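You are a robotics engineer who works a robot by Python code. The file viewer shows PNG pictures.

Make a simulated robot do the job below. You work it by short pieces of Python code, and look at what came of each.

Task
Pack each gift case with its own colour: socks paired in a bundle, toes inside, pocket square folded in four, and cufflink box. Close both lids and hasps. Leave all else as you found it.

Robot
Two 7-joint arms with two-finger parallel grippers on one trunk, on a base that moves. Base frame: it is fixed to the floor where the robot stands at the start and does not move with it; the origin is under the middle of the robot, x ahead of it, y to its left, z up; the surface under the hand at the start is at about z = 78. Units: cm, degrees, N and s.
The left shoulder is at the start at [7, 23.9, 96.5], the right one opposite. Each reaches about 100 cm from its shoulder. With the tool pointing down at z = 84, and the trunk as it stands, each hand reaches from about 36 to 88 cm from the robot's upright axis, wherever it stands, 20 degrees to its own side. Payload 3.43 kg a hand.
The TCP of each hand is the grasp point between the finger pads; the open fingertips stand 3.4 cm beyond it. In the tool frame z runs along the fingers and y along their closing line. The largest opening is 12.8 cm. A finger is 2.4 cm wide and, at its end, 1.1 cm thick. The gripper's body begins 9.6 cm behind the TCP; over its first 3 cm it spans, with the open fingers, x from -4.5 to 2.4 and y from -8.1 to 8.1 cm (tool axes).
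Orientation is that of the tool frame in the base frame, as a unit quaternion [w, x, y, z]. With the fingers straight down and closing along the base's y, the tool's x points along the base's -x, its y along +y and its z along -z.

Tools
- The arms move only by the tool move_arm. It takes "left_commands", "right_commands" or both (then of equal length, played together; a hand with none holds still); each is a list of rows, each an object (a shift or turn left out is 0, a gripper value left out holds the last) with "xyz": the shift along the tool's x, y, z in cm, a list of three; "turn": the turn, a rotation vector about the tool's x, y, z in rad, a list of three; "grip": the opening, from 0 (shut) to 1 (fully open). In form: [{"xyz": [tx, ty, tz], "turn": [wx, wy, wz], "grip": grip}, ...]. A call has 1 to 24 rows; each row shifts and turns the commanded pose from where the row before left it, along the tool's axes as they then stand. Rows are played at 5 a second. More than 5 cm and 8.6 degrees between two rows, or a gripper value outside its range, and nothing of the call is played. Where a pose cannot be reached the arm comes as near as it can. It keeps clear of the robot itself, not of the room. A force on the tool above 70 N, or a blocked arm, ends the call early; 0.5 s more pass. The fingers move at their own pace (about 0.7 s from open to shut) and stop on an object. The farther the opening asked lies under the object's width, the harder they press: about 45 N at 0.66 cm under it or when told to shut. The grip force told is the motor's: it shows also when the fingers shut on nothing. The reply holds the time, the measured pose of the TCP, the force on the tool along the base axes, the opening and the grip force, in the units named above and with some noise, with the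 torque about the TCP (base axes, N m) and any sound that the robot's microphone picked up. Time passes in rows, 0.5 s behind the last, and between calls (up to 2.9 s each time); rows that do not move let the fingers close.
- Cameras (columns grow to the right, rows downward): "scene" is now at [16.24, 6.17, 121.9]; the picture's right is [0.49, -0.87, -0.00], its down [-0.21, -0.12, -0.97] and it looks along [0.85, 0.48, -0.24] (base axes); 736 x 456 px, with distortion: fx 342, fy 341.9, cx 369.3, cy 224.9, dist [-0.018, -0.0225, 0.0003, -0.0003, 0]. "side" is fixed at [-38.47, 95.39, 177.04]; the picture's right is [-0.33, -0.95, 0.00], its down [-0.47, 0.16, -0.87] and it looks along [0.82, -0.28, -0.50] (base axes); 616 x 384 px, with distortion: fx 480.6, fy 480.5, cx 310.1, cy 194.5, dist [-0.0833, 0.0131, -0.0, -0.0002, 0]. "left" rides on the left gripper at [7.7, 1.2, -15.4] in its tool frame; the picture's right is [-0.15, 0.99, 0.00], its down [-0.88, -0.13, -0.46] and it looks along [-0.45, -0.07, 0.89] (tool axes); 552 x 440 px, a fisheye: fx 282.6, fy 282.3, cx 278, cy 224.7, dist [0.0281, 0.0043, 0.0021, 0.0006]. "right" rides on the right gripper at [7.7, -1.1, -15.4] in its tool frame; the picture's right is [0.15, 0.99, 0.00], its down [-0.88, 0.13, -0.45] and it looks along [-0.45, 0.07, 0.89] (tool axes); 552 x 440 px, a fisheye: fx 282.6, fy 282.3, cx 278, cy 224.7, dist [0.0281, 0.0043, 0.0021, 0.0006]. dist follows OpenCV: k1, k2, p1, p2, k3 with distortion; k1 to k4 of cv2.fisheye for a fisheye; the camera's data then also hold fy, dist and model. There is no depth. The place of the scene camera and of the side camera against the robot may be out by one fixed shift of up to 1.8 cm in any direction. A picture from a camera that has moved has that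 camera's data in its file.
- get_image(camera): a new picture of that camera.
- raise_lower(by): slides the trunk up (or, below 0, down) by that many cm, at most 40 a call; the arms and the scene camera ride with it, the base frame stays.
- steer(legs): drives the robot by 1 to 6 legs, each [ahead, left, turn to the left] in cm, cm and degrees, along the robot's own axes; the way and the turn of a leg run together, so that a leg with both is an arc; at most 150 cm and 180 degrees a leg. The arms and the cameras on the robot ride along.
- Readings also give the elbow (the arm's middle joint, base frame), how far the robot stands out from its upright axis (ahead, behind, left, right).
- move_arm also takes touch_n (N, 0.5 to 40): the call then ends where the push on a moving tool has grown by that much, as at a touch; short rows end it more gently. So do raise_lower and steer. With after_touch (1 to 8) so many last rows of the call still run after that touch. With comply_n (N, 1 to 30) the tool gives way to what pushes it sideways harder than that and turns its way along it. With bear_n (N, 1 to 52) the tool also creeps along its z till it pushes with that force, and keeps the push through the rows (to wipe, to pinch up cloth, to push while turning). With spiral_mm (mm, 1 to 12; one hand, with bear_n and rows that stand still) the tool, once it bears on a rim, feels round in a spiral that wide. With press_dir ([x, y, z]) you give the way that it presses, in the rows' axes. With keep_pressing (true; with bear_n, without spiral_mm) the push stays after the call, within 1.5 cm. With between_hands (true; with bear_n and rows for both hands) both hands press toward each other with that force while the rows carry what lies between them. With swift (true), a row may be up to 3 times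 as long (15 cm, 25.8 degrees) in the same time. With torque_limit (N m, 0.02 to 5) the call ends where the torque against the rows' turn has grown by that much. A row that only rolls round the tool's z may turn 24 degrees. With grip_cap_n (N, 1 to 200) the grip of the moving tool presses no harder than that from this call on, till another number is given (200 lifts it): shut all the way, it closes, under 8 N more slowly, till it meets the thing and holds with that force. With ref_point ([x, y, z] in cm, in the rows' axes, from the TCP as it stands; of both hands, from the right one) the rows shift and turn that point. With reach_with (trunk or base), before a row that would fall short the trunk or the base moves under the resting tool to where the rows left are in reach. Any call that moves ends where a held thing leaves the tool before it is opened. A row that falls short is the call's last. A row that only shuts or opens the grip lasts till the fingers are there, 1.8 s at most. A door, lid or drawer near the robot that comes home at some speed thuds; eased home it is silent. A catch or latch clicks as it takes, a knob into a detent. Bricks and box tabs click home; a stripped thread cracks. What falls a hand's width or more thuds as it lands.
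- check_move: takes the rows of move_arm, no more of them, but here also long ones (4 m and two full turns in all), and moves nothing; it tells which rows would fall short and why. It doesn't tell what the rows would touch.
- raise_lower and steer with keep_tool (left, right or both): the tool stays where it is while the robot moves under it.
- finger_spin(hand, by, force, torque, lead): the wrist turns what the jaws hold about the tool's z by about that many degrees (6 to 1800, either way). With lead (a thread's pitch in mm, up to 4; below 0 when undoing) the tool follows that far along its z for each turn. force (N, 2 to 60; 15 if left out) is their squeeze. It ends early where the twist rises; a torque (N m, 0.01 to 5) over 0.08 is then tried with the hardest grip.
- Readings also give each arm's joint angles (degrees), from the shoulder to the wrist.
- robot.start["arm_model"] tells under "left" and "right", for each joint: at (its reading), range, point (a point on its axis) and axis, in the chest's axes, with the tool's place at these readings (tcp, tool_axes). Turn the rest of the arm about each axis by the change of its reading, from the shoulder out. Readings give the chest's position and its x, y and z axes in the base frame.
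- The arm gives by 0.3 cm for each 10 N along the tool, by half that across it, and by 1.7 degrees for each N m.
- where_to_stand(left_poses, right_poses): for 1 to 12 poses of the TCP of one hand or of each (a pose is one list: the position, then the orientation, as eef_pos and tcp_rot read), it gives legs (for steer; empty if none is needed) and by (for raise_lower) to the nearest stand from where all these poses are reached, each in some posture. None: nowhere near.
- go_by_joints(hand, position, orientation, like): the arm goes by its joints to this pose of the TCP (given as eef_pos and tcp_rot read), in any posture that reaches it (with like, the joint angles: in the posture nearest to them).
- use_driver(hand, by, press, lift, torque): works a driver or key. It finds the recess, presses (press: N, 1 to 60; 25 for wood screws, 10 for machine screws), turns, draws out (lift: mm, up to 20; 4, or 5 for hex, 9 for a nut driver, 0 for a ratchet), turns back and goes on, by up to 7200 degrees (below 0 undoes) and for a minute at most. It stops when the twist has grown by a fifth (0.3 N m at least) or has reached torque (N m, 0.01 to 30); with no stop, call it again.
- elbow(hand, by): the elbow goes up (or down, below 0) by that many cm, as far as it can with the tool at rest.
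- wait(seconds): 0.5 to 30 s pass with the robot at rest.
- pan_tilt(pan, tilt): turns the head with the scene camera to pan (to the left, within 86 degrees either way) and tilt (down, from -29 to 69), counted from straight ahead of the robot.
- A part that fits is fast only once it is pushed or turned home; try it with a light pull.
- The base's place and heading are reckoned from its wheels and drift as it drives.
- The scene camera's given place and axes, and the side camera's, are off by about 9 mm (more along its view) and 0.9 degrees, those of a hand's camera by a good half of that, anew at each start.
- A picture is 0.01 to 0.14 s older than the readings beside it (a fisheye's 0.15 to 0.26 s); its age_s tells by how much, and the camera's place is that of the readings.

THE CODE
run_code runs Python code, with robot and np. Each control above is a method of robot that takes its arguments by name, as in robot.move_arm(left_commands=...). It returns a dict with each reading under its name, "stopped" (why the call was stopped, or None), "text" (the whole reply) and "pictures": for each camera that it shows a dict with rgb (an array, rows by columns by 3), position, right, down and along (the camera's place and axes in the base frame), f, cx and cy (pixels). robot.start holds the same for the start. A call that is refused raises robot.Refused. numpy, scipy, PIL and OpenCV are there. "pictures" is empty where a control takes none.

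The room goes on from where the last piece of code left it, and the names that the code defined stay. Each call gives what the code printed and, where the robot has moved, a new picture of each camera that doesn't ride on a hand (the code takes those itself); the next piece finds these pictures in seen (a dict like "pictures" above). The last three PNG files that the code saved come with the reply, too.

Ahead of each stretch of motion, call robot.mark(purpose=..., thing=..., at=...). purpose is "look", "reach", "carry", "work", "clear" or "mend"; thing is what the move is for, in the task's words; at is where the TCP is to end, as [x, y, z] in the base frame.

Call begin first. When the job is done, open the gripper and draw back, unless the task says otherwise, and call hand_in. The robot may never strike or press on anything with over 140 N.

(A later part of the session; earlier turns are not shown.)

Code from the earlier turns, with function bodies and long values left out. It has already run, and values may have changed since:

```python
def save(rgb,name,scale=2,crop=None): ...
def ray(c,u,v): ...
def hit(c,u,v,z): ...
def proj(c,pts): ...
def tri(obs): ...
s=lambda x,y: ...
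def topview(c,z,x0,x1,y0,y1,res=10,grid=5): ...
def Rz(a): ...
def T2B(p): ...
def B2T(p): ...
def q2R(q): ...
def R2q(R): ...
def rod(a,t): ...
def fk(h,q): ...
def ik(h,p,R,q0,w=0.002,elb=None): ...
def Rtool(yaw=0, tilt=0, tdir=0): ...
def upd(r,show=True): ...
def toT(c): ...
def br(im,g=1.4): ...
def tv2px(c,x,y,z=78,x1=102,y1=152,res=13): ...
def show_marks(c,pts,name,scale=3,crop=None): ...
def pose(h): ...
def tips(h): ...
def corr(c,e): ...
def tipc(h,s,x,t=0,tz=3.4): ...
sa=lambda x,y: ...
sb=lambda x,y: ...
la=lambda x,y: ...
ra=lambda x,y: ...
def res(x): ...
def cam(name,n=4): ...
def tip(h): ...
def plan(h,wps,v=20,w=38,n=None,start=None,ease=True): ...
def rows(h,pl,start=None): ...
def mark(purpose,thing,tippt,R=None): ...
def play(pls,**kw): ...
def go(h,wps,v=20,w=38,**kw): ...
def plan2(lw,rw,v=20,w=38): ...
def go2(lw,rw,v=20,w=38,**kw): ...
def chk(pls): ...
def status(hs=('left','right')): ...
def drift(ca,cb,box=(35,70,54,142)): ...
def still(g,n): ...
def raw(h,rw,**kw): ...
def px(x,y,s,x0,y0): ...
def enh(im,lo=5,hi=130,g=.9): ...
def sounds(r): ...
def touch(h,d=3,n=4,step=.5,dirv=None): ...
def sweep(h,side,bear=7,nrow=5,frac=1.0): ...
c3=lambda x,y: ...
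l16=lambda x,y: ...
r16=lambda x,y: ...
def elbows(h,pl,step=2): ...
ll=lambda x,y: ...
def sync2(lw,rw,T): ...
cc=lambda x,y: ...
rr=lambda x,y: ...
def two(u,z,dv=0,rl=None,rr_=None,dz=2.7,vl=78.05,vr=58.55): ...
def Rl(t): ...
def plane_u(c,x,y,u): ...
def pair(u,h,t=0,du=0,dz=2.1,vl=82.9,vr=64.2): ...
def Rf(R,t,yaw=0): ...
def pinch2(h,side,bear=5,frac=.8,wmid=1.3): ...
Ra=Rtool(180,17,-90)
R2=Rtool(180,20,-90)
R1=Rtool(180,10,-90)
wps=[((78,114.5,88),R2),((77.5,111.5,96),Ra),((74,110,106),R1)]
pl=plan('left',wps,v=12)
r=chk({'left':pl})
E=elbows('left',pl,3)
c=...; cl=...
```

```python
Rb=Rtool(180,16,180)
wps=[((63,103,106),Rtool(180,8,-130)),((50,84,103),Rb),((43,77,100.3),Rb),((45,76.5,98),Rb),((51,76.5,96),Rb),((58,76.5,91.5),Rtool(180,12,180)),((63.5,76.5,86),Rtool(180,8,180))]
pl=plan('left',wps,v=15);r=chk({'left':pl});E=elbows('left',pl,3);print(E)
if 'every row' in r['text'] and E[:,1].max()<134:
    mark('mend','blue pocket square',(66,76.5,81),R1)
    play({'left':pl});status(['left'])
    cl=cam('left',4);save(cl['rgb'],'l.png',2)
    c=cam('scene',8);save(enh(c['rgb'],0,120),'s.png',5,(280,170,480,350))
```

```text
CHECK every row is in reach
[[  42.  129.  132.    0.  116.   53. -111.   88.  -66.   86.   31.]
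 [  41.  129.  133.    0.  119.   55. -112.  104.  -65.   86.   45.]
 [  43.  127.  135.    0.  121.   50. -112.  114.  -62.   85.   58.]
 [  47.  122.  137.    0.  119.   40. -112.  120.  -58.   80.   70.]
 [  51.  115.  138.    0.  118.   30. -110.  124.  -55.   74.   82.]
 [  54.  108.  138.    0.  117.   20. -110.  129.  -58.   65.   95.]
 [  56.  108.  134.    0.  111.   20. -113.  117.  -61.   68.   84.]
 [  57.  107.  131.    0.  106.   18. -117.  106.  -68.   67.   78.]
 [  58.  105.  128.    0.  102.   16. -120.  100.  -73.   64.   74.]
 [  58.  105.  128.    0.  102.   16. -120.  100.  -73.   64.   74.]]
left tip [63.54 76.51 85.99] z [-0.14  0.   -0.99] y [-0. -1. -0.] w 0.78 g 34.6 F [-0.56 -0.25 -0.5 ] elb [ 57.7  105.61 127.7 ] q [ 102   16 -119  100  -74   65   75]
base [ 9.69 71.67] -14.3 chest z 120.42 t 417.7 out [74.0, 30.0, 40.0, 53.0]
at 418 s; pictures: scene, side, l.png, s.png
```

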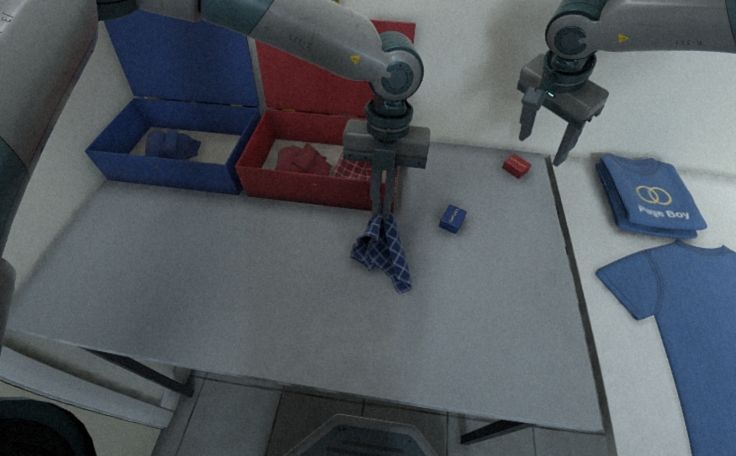

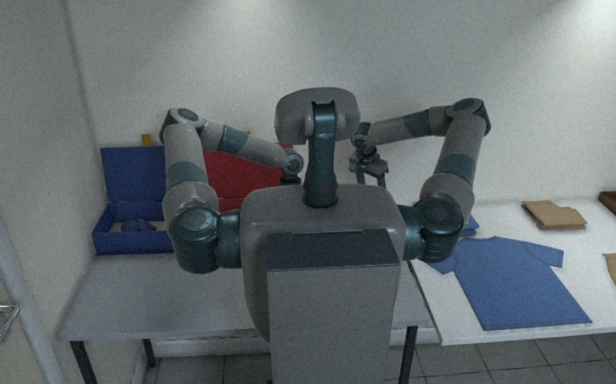

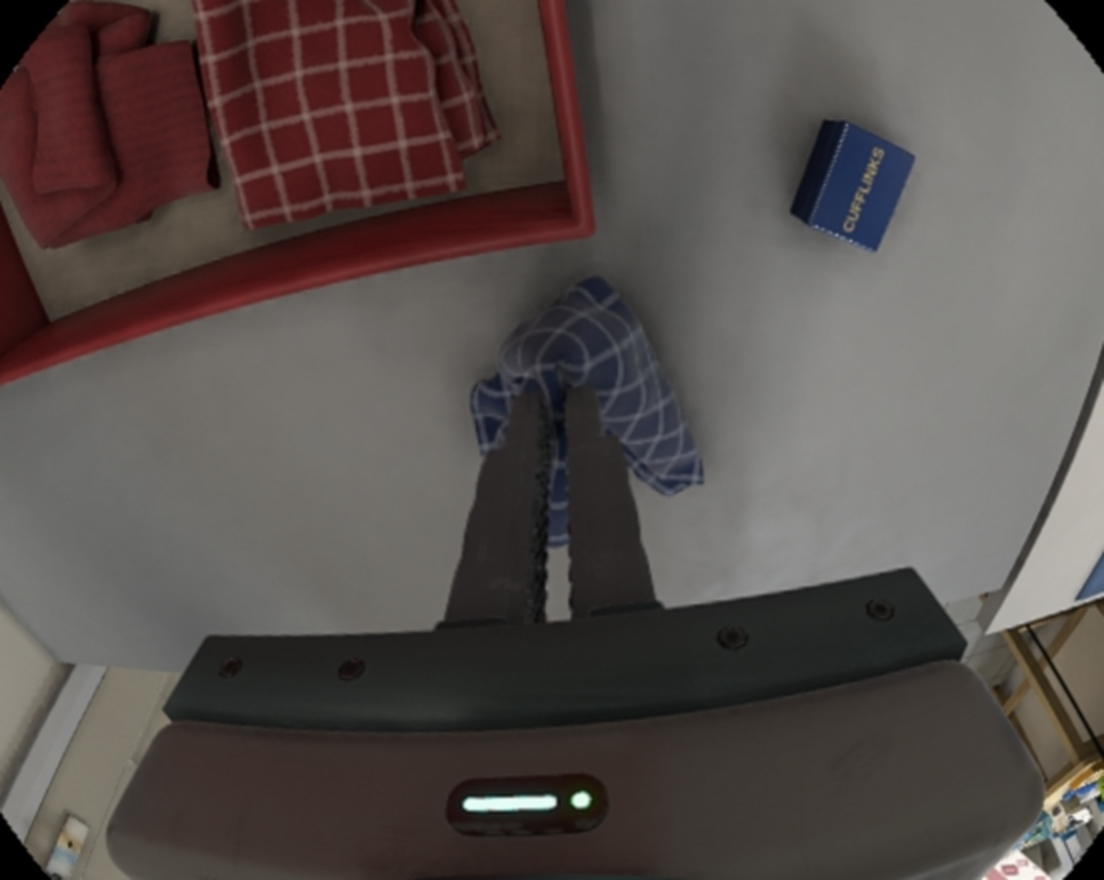

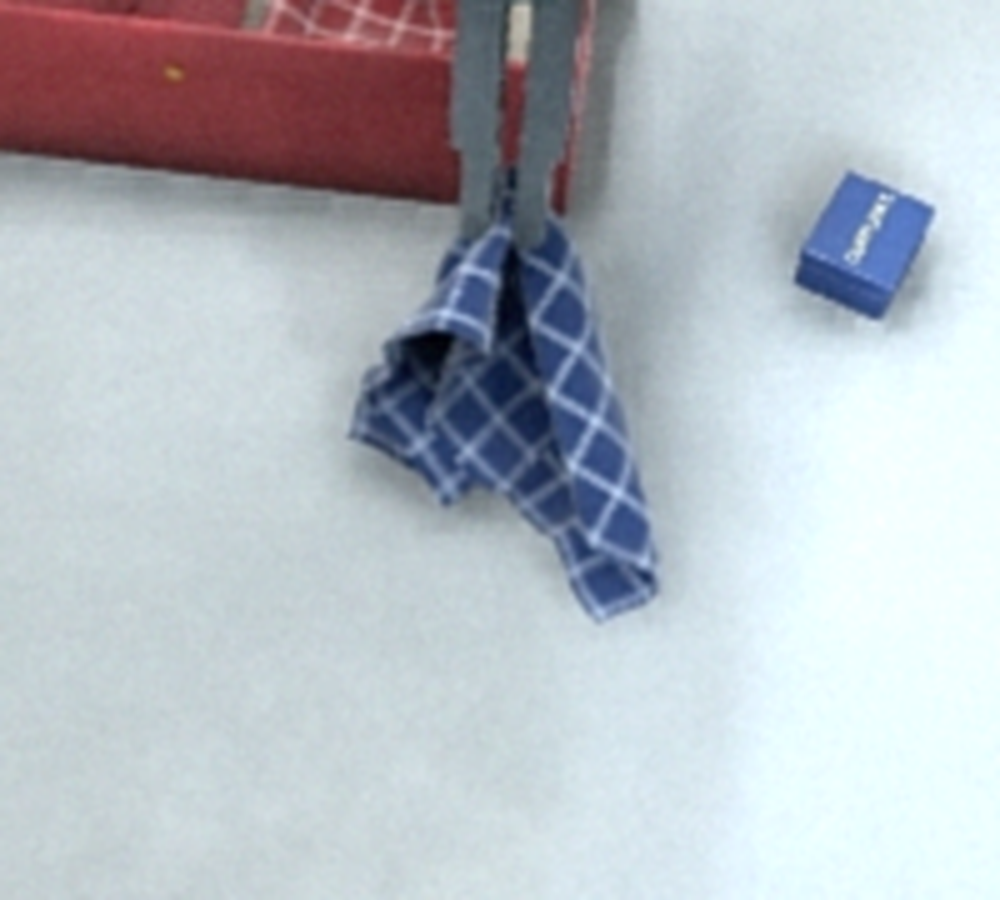

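```python
c=cam('scene',16);save(enh(c['rgb'],0,110),'s.png',12,(340,205,425,302))
cl=cam('left',8);save(enh(cl['rgb'],0,160),'l.png',7,(220,125,365,285))
save(enh(topview(c,78.4,46,70,66,88,36,2),0,130),'top.png',1)
```

```text
at 418 s; pictures: s.png, l.png, top.png
```

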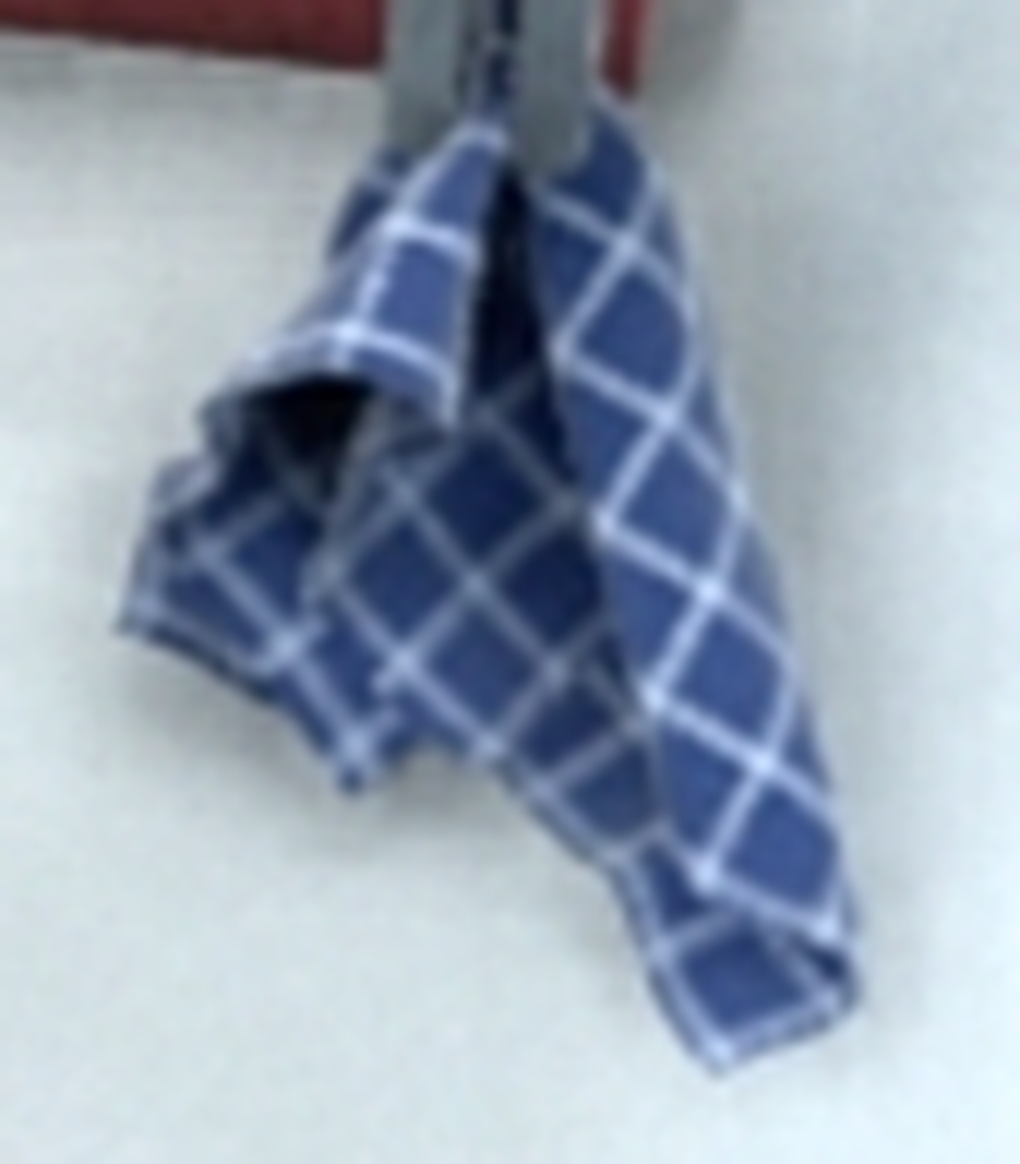

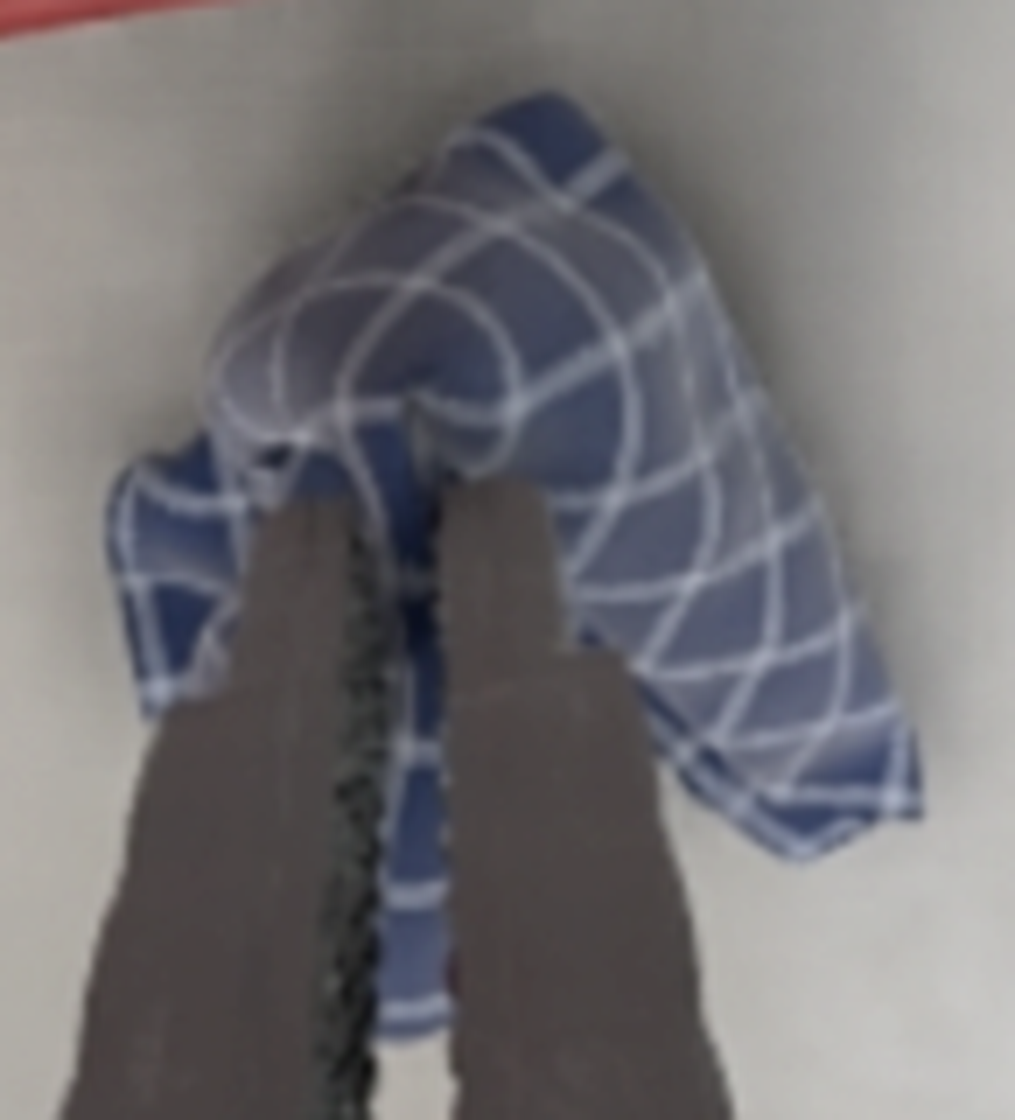

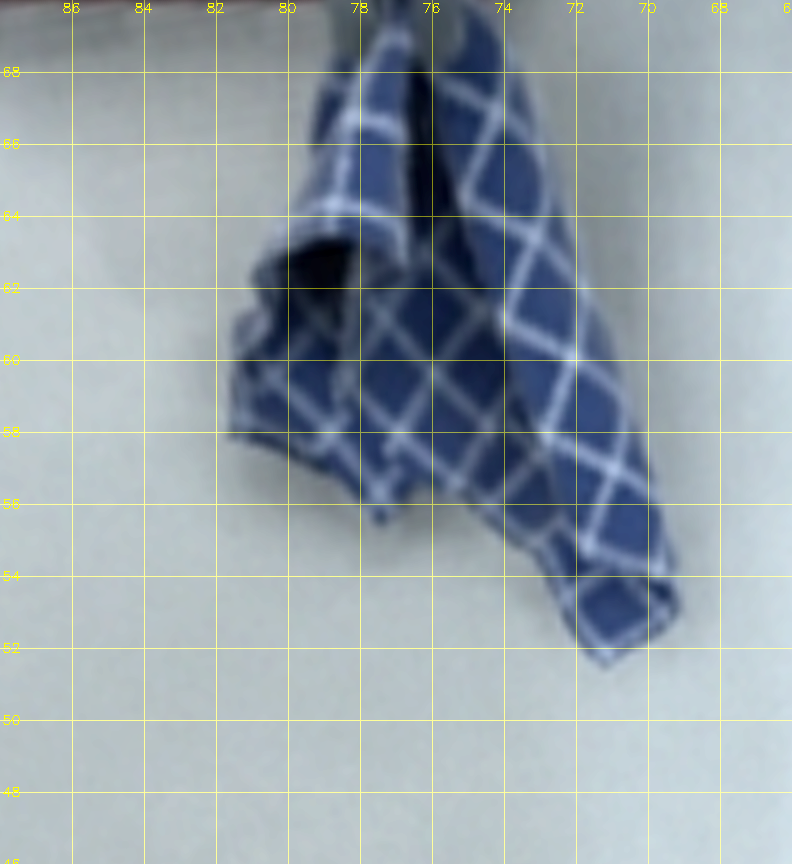

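```python
Rk=Rtool(170,20,-110)
mark('mend','blue pocket square',(53,73,85))
lw=[((64.5,82,85),Rtool(175,12,-130)),((65,89,84.5),Rk)]
rw=[((66,58,93),Rtool(-55,8,0),4.5),((53,70,87),Rtool(-60,3,30),3.0)]
pl=sync2(lw,rw,[1.0,1.1]);r=chk(pl);print(elbows('left',pl['left'],3)[:,:3]);print(elbows('right',pl['right'],3))
if 'every row' in r['text']:
    play(pl);status()
    c=cam('scene',10);cr=cam('right',6);save(cr['rgb'],'r.png',2)
    save(np.hstack([enh(topview(k,78.4,46,70,66,92,30,5),0,150) for k in (c,cr)]),'top.png',1)
```

```text
CHECK every row is in reach
[[ 58. 106. 127.]
 [ 56. 112. 126.]
 [ 54. 117. 125.]
 [ 51. 121. 123.]
 [ 50. 123. 122.]]
[[  54.   28.  130.    0.  108.   31. -121.   97.  -94.   71.  -67.]
 [  53.   27.  131.    0.  109.   33. -118.  111.  -91.   70.  -51.]
 [  54.   30.  132.    0.  108.   29. -116.  120.  -91.   68.  -35.]
 [  57.   36.  129.    0.  104.   21. -114.  125.  -94.   66.  -17.]
 [  58.   39.  128.    0.  101.   16. -114.  126.  -96.   66.  -11.]]
left tip [64.94 89.02 84.41] z [-0.12 -0.32 -0.94] y [-0.15 -0.93  0.34] w 0.75 g 34.4 F [-0.22 -0.37 -0.2 ] elb [ 49.57 123.44 122.6 ] q [  96   43 -116  105  -73   56   43]
right tip [53.   70.14 86.97] z [ 0.04  0.03 -1.  ] y [0.86 0.5  0.05] w 3.03 g 0.0 F [-0.29  0.34 -1.  ] elb [ 58.06  39.08 127.5 ] q [ 102   17 -114  127  -97   66  -10]
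base [ 9.69 71.68] -14.3 chest z 120.35 t 421.5 out [68.0, 30.0, 59.0, 41.0]
at 422 s; pictures: scene, side, r.png, top.png
```

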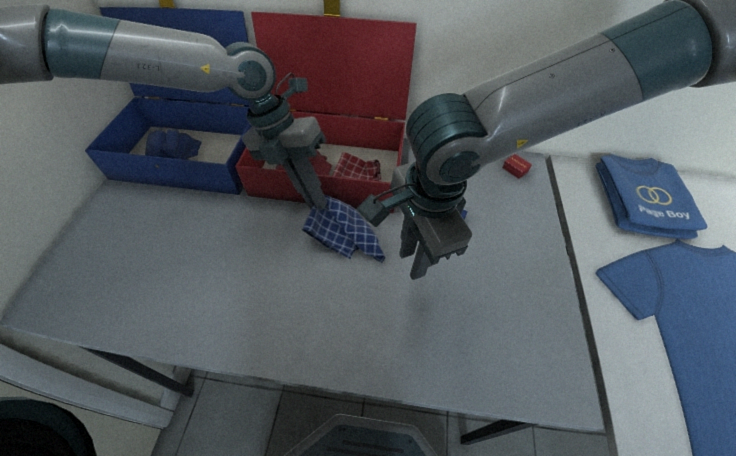

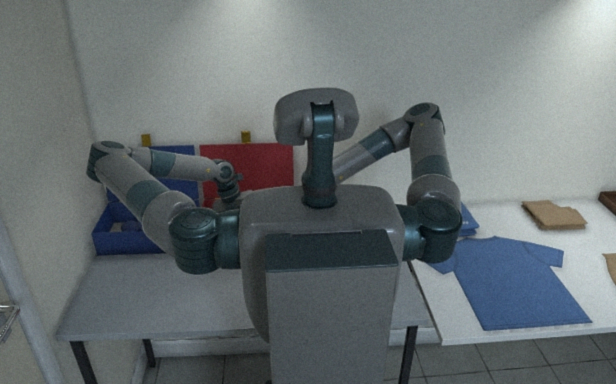

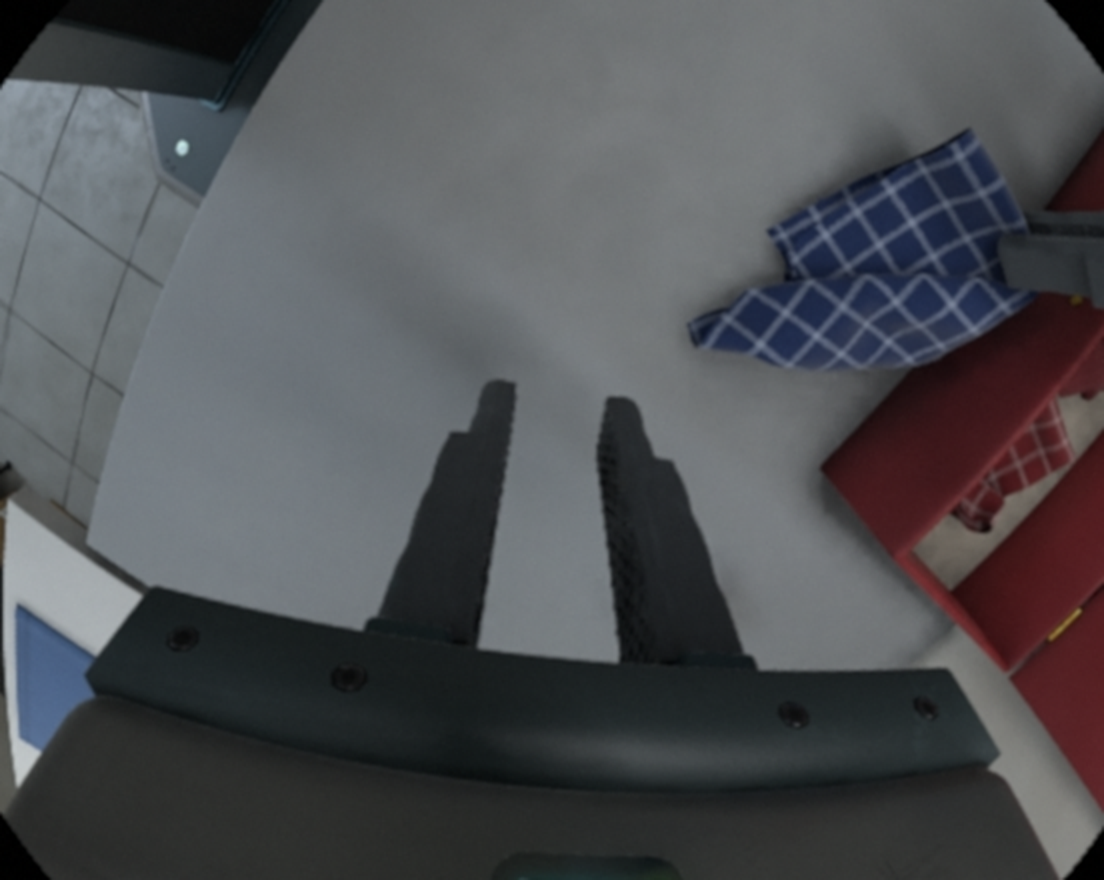

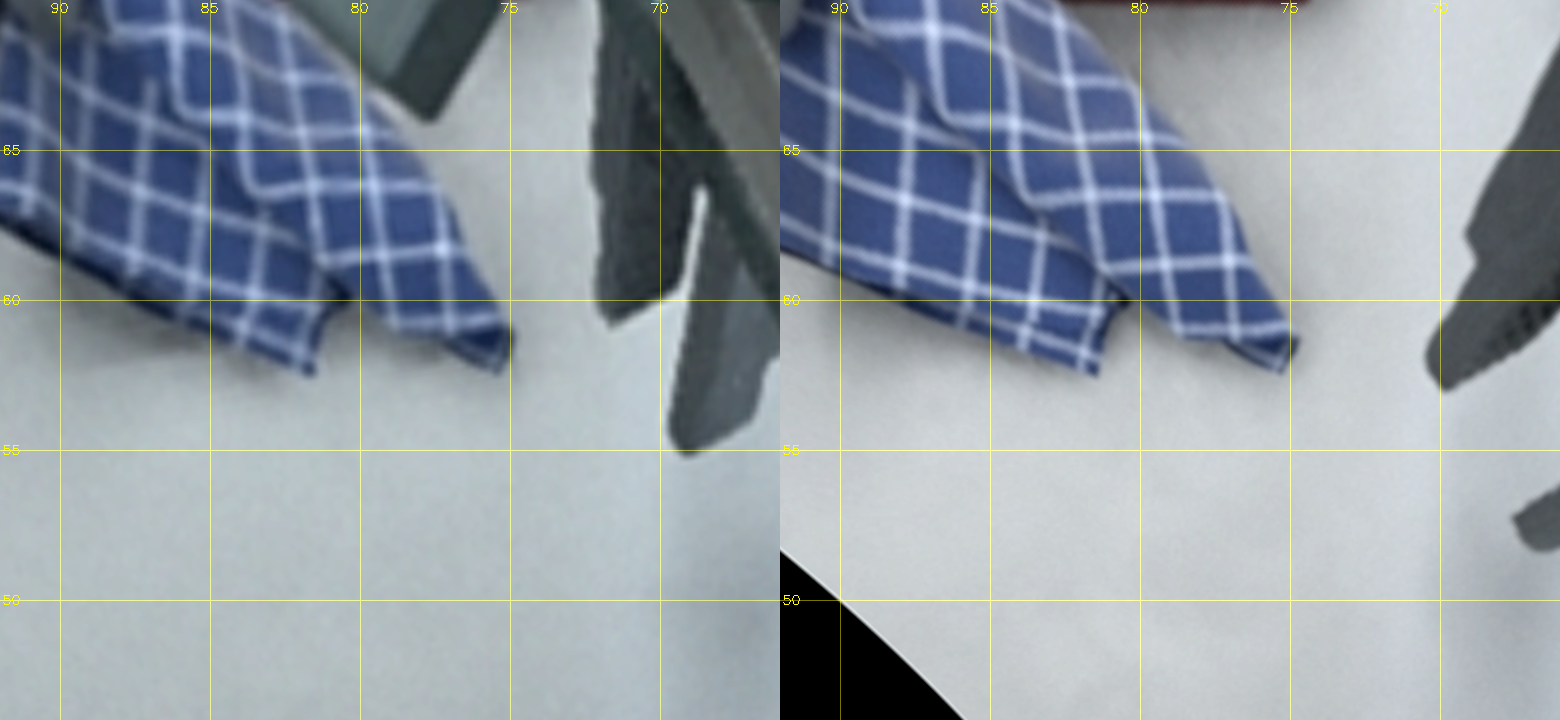

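```python
c=cam('scene',16);save(enh(c['rgb'],0,110),'s.png',12,(296,190,392,270))
cr=cam('right',10);save(enh(cr['rgb'],0,150),'r.png',6,(335,55,530,195))
cl=cam('left',8);save(enh(cl['rgb'],0,160),'l.png',4,(200,120,480,330))
```

```text
at 422 s; pictures: s.png, r.png, l.png
```

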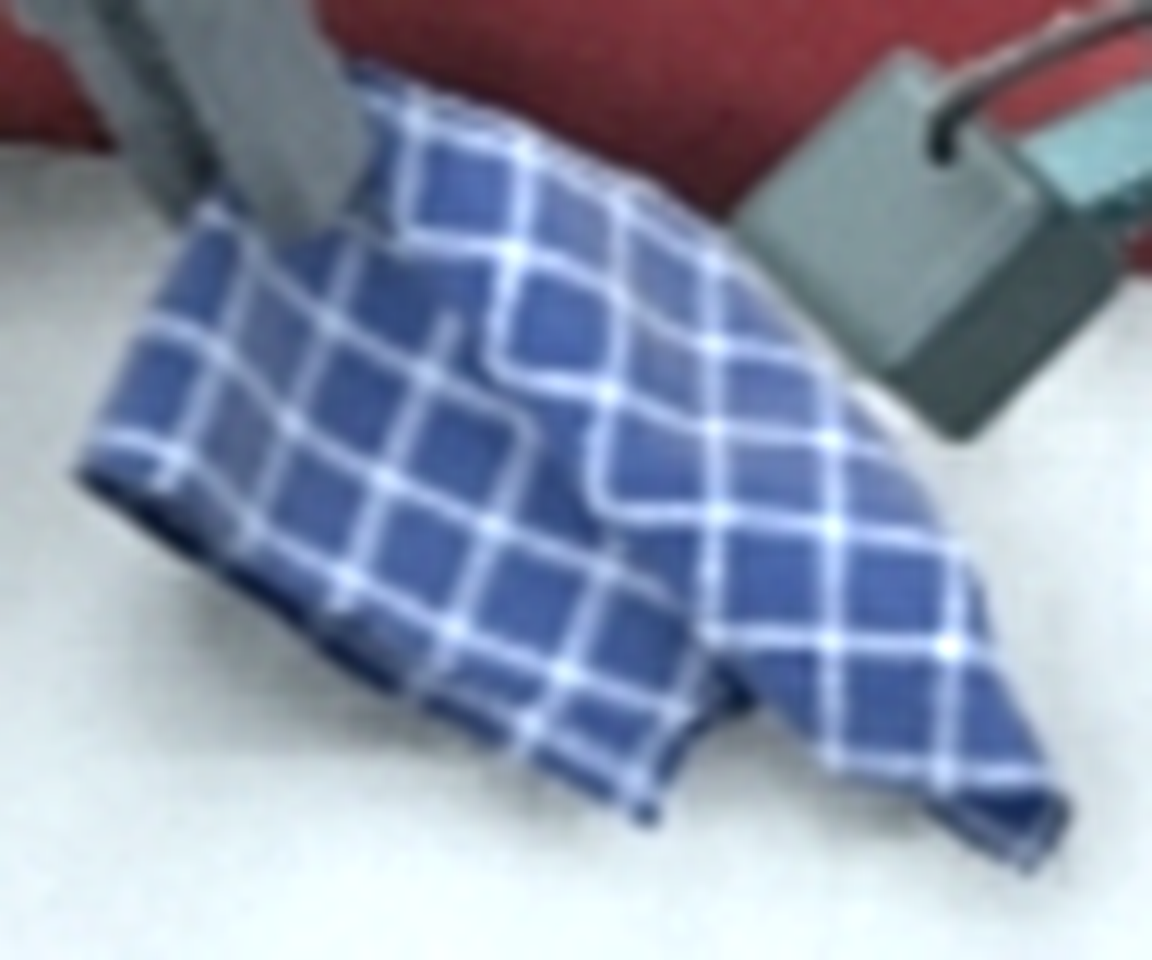

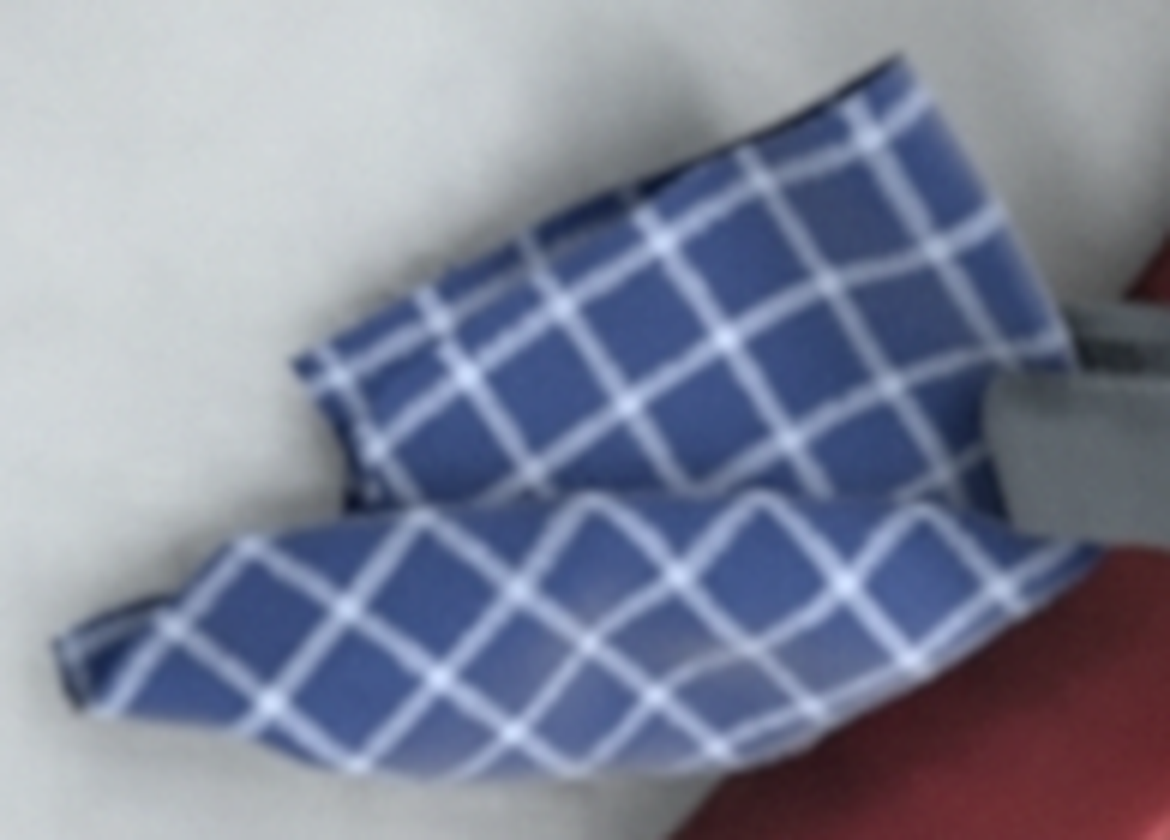

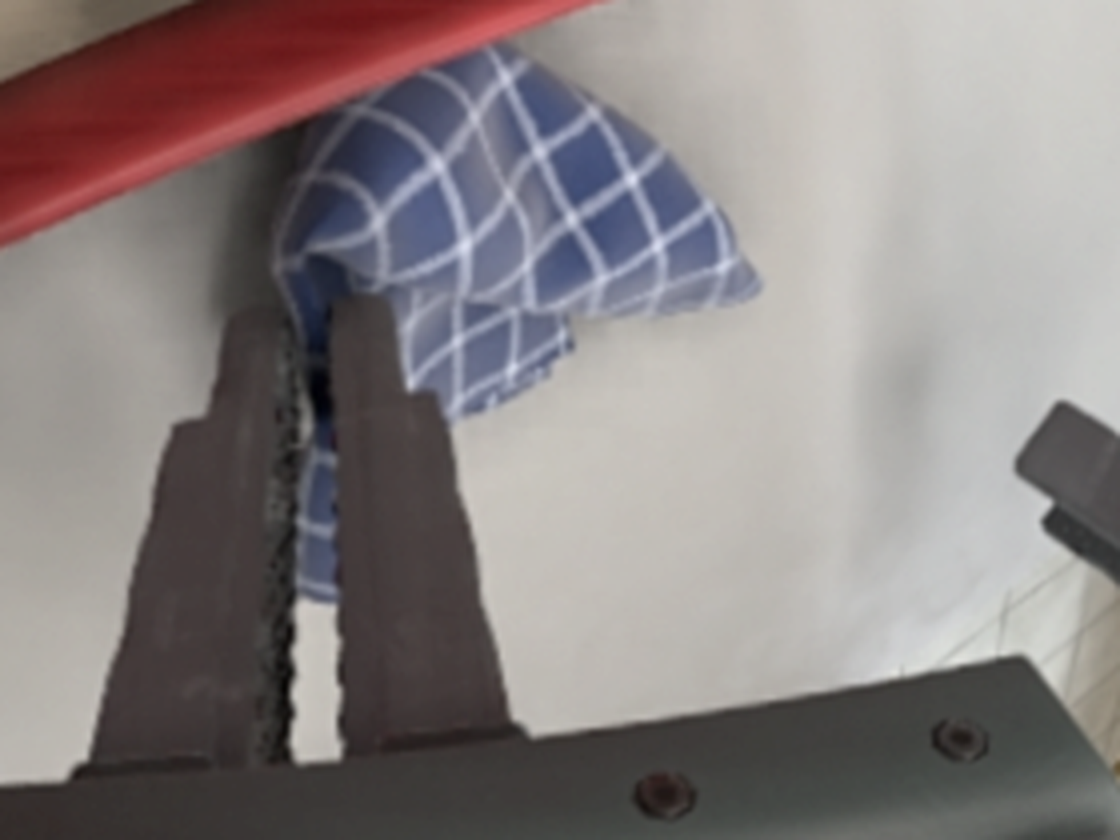

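```python
S=lambda x,y:(c,*px(x,y,12,296,190));Rr=lambda x,y:(cr,*px(x,y,6,335,55));L=lambda x,y:(cl,*px(x,y,4,200,120))
print('H2',tri([S(652,822),Rr(293,366),L(575,348)]))
print('low line1',tri([S(640,785),Rr(338,378)]),tri([S(530,728),Rr(438,318)]))
print('top line',tri([S(682,712),Rr(378,445)]),tri([S(568,672),Rr(465,372)]),tri([S(455,630),Rr(562,303)]),tri([S(348,582),Rr(660,243)]))
print('C1',tri([S(1030,868),Rr(55,645)]),'cone top',tri([S(945,772),Rr(172,625)]),tri([S(835,758),Rr(248,542)]))
print('crease end',tri([S(80,470),Rr(902,58)]))
```

```text
H2 (array([57.89, 81.3 , 78.06]), [0.36933420593984667, 0.29888442099742996, 0.6517871360497978])
low line1 (array([58.45, 81.95, 78.02]), [0.022803505578075756, 0.022803505578050248]) (array([58.86, 83.83, 78.62]), [0.05628327557858538, 0.056283275578575966])
top line (array([59.26, 81.38, 79.18]), [0.0003358321366574443, 0.00033583213667522706]) (array([59.39, 83.25, 79.66]), [0.05838427318154649, 0.05838427318151227]) (array([59.73, 85.2 , 79.96]), [0.03895392553386718, 0.03895392553385586]) (array([60.11, 87.04, 80.43]), [0.017156812727204918, 0.01715681272723313])
C1 (array([57.55, 75.34, 78.6 ]), [0.04104251876885526, 0.04104251876883895]) cone top (array([58.24, 76.85, 80.07]), [0.054817471818845186, 0.05481747181882461]) (array([58.47, 78.68, 79.65]), [0.04526182792683654, 0.04526182792686136])
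crease end (array([59.62, 90.98, 83.44]), [0.005283013602080028, 0.005283013602078821])
at 422 s; pictures: none, as the robot has not moved
```

```python
RD=Rtool(-92,6,178);dD=np.array([np.cos(np.radians(-2)),np.sin(np.radians(-2)),0])
off=-dD*2.45+np.array([0,0,.27])
wps=[(np.array([55.5,79,83])+off,Rtool(-85,6,180),3.0),(np.array([56.4,81.9,79.2])+off,RD,3.0),(np.array([57.6,82.1,78.8])+off,RD,3.0),(np.array([59.7,82.2,78.8])+off,RD,3.0)]
pl=plan('right',wps,v=8);r=chk({'right':pl})
if 'every row' in r['text']:
    mark('mend','blue pocket square',np.array([59.7,82.2,78.2])+off,RD)
    play({'right':pl});touch('right',1.6,3,.3);status()
    cr=cam('right',4);save(cr['rgb'],'r.png',2)
    c=cam('scene',6);save(enh(c['rgb'],0,120),'s.png',6,(280,170,460,320))
```

```text
CHECK every row is in reach
STOPPED stopped in row 4 (right hand): the force on the tool changed by as much as was asked; the commanded pose now lies on the row's line, as far along as the tool got
left tip [64.94 89.09 84.4 ] z [-0.12 -0.32 -0.94] y [-0.15 -0.93  0.34] w 0.75 g 34.4 F [-0.27 -0.17 -0.2 ] elb [ 49.57 123.44 122.4 ] q [  96   43 -115  105  -73   56   43]
right tip [57.4  82.26 78.51] z [-0.1  0.  -1. ] y [ 0.99 -0.04 -0.1 ] w 3.03 g 0.1 F [0.1  0.03 1.1 ] elb [ 59.62  51.04 119.2 ] q [  91    1 -114   96  -86   66    6]
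base [ 9.69 71.67] -14.3 chest z 120.05 t 426.2 out [68.0, 30.0, 59.0, 31.0]
at 426 s; pictures: scene, side, r.png, s.png
```

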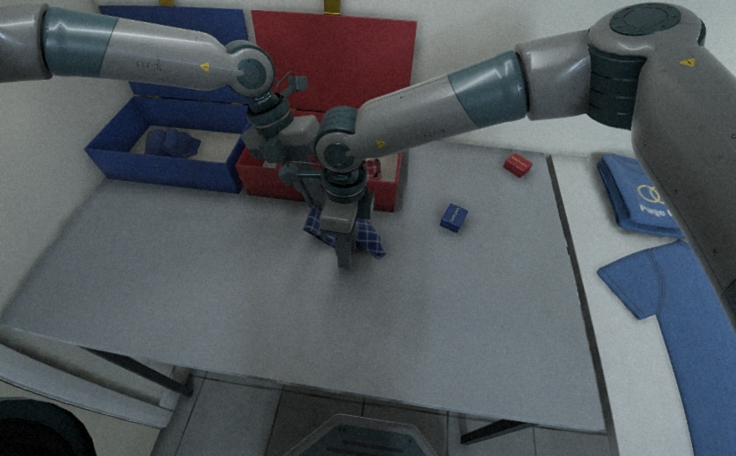

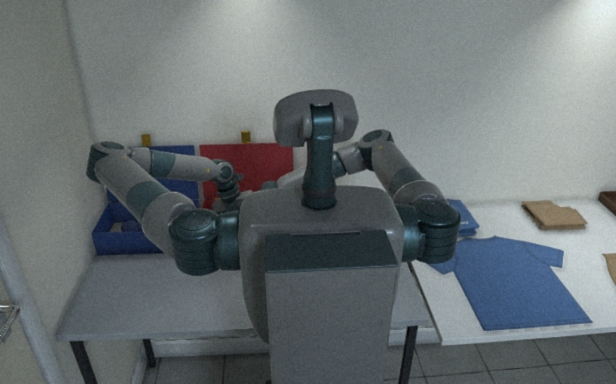

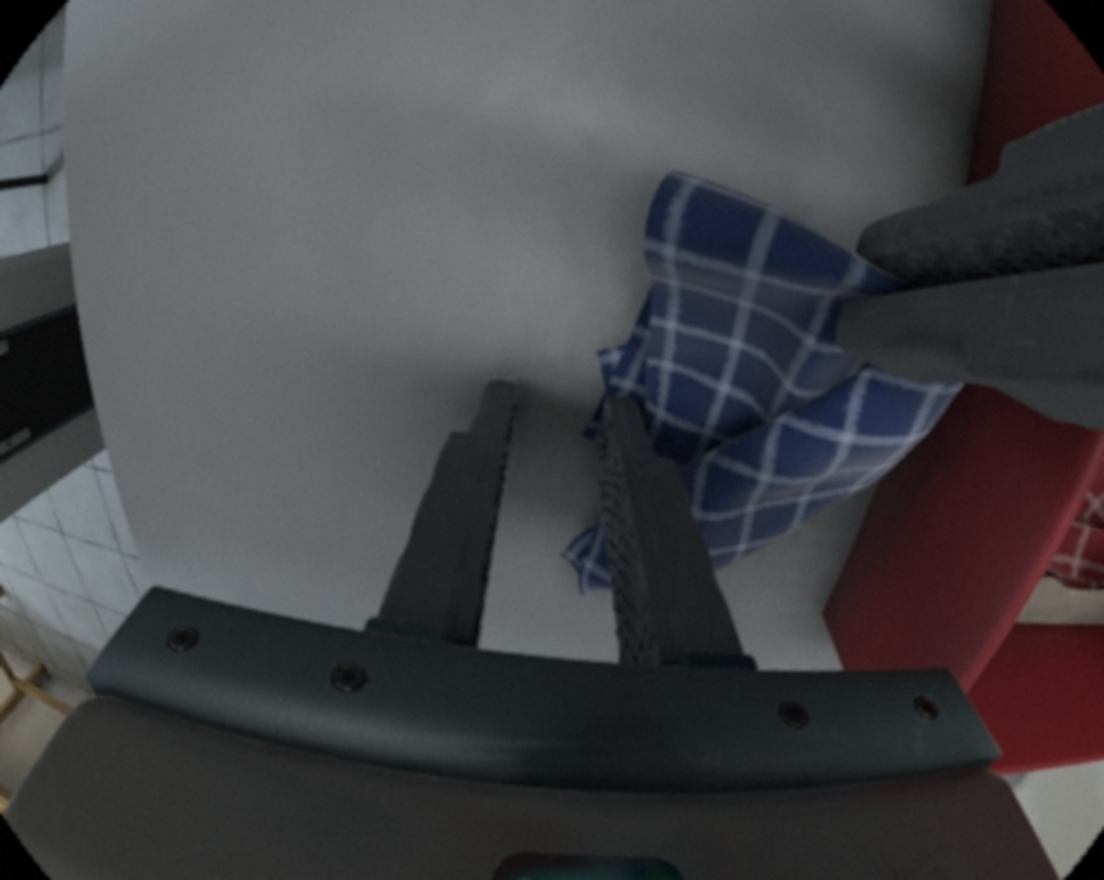

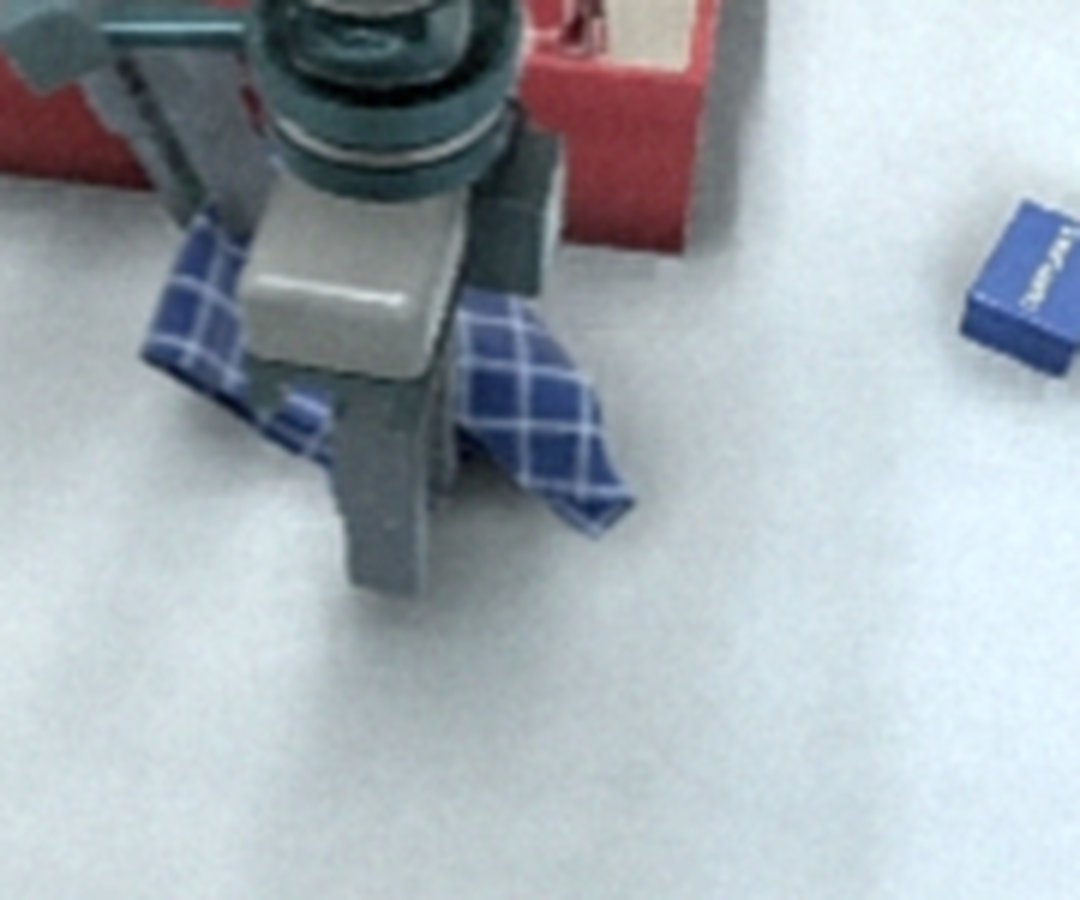

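```python
cr=cam('right',12);save(enh(cr['rgb'],0,120),'r.png',9,(265,130,385,250))
cl=cam('left',8);save(enh(cl['rgb'],0,160),'l.png',6,(260,130,420,270))
```

```text
at 426 s; pictures: r.png, l.png
```

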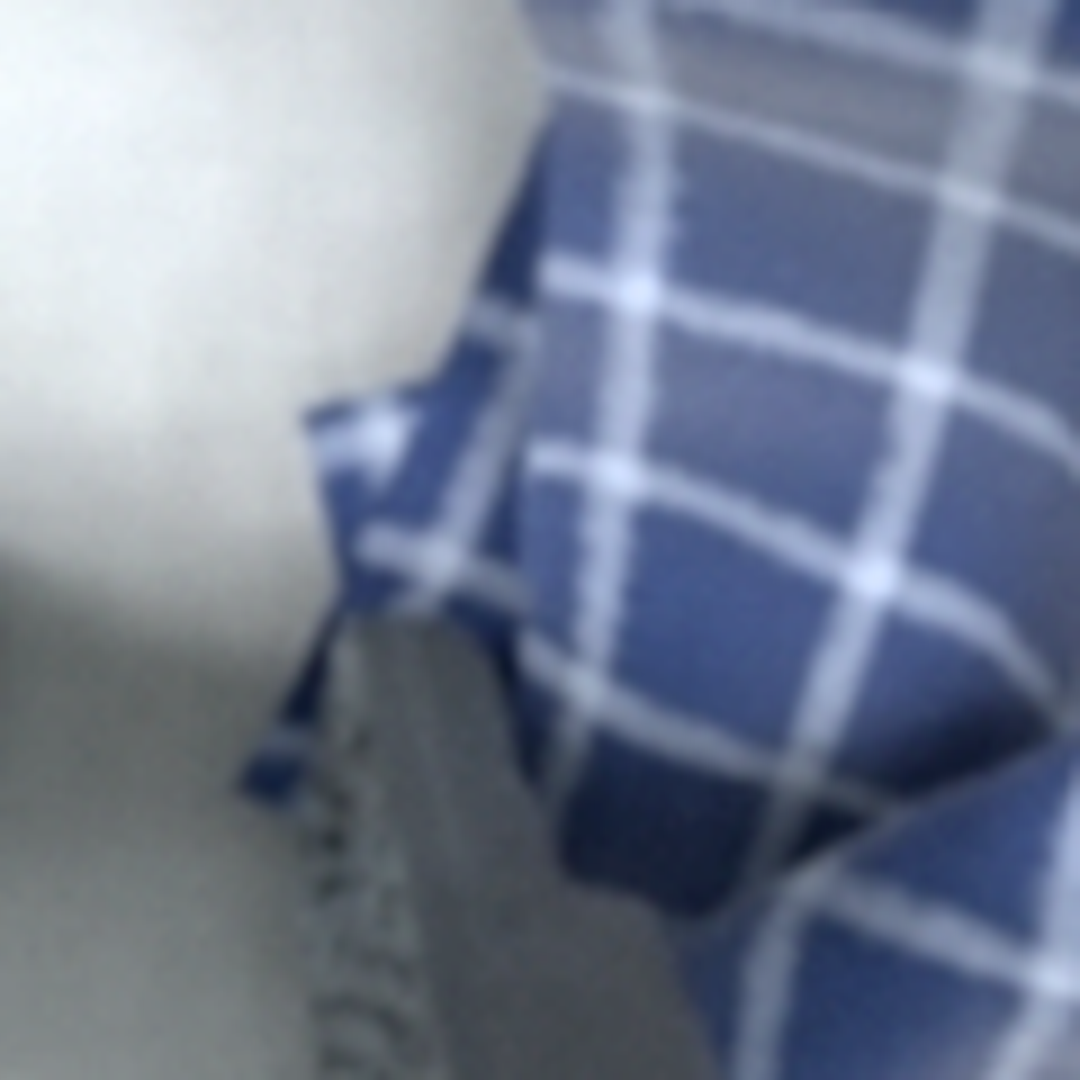

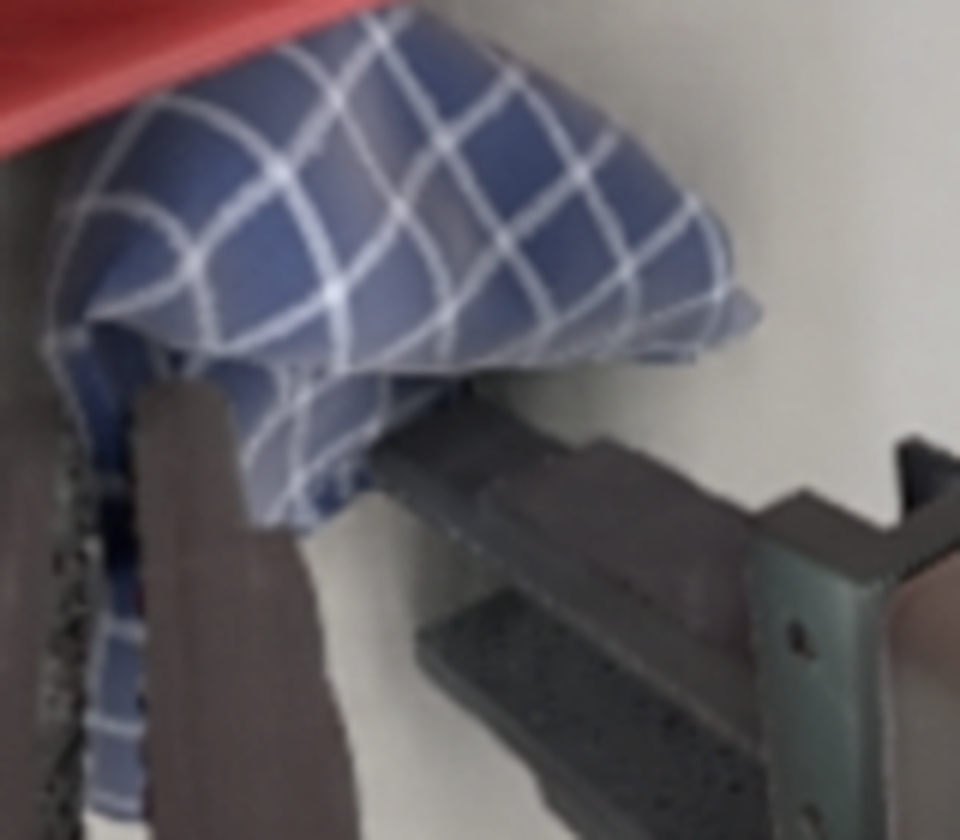

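```python
pR,RR=tip('right');pL,RL=tip('left')
mark('mend','blue pocket square',pR+[-4.2,0,0],RR)
pl=sync2([(pL+[-.1,0,-.3],RL),(pL+[-1.0,-.6,-1.7],RL)],[(pR+[0,0,-.1],RR),(pR+[-4.2,0,-.16],RR)],[.3,1.0])
r=chk(pl)
if 'every row' in r['text']:
    play(pl);status()
    p,R=tip('right')
    go('right',[(p+[0,0,1.6],R,3.0),(p+[1.2,-.3,3.2],Rtool(-85,0,0),3.0)],v=7)
    cr=cam('right',8);save(enh(cr['rgb'],0,140),'r.png',4,(210,70,480,320))
    c=cam('scene',8);save(np.hstack([enh(topview(k,78.3,48,68,72,94,34,2),0,150) for k in (c,cr)]),'top.png',1)
```

```text
CHECK every row is in reach
left tip [63.92 88.48 82.68] z [-0.12 -0.32 -0.94] y [-0.15 -0.93  0.34] w 0.75 g 34.5 F [-0.31 -0.39 -0.1 ] elb [ 49.84 123.2  121.6 ] q [  95   42 -116  106  -76   54   45]
right tip [53.22 82.25 78.47] z [-0.1  0.  -1. ] y [ 0.99 -0.04 -0.1 ] w 3.03 g 0.2 F [ 1.24 -0.4   3.7 ] elb [ 59.61  51.47 119.39] q [  91    0 -114  103  -89   65   14]
base [ 9.69 71.67] -14.3 chest z 120.06 t 428.3 out [67.0, 30.0, 59.0, 31.0]
at 430 s; pictures: scene, side, r.png, top.png
```

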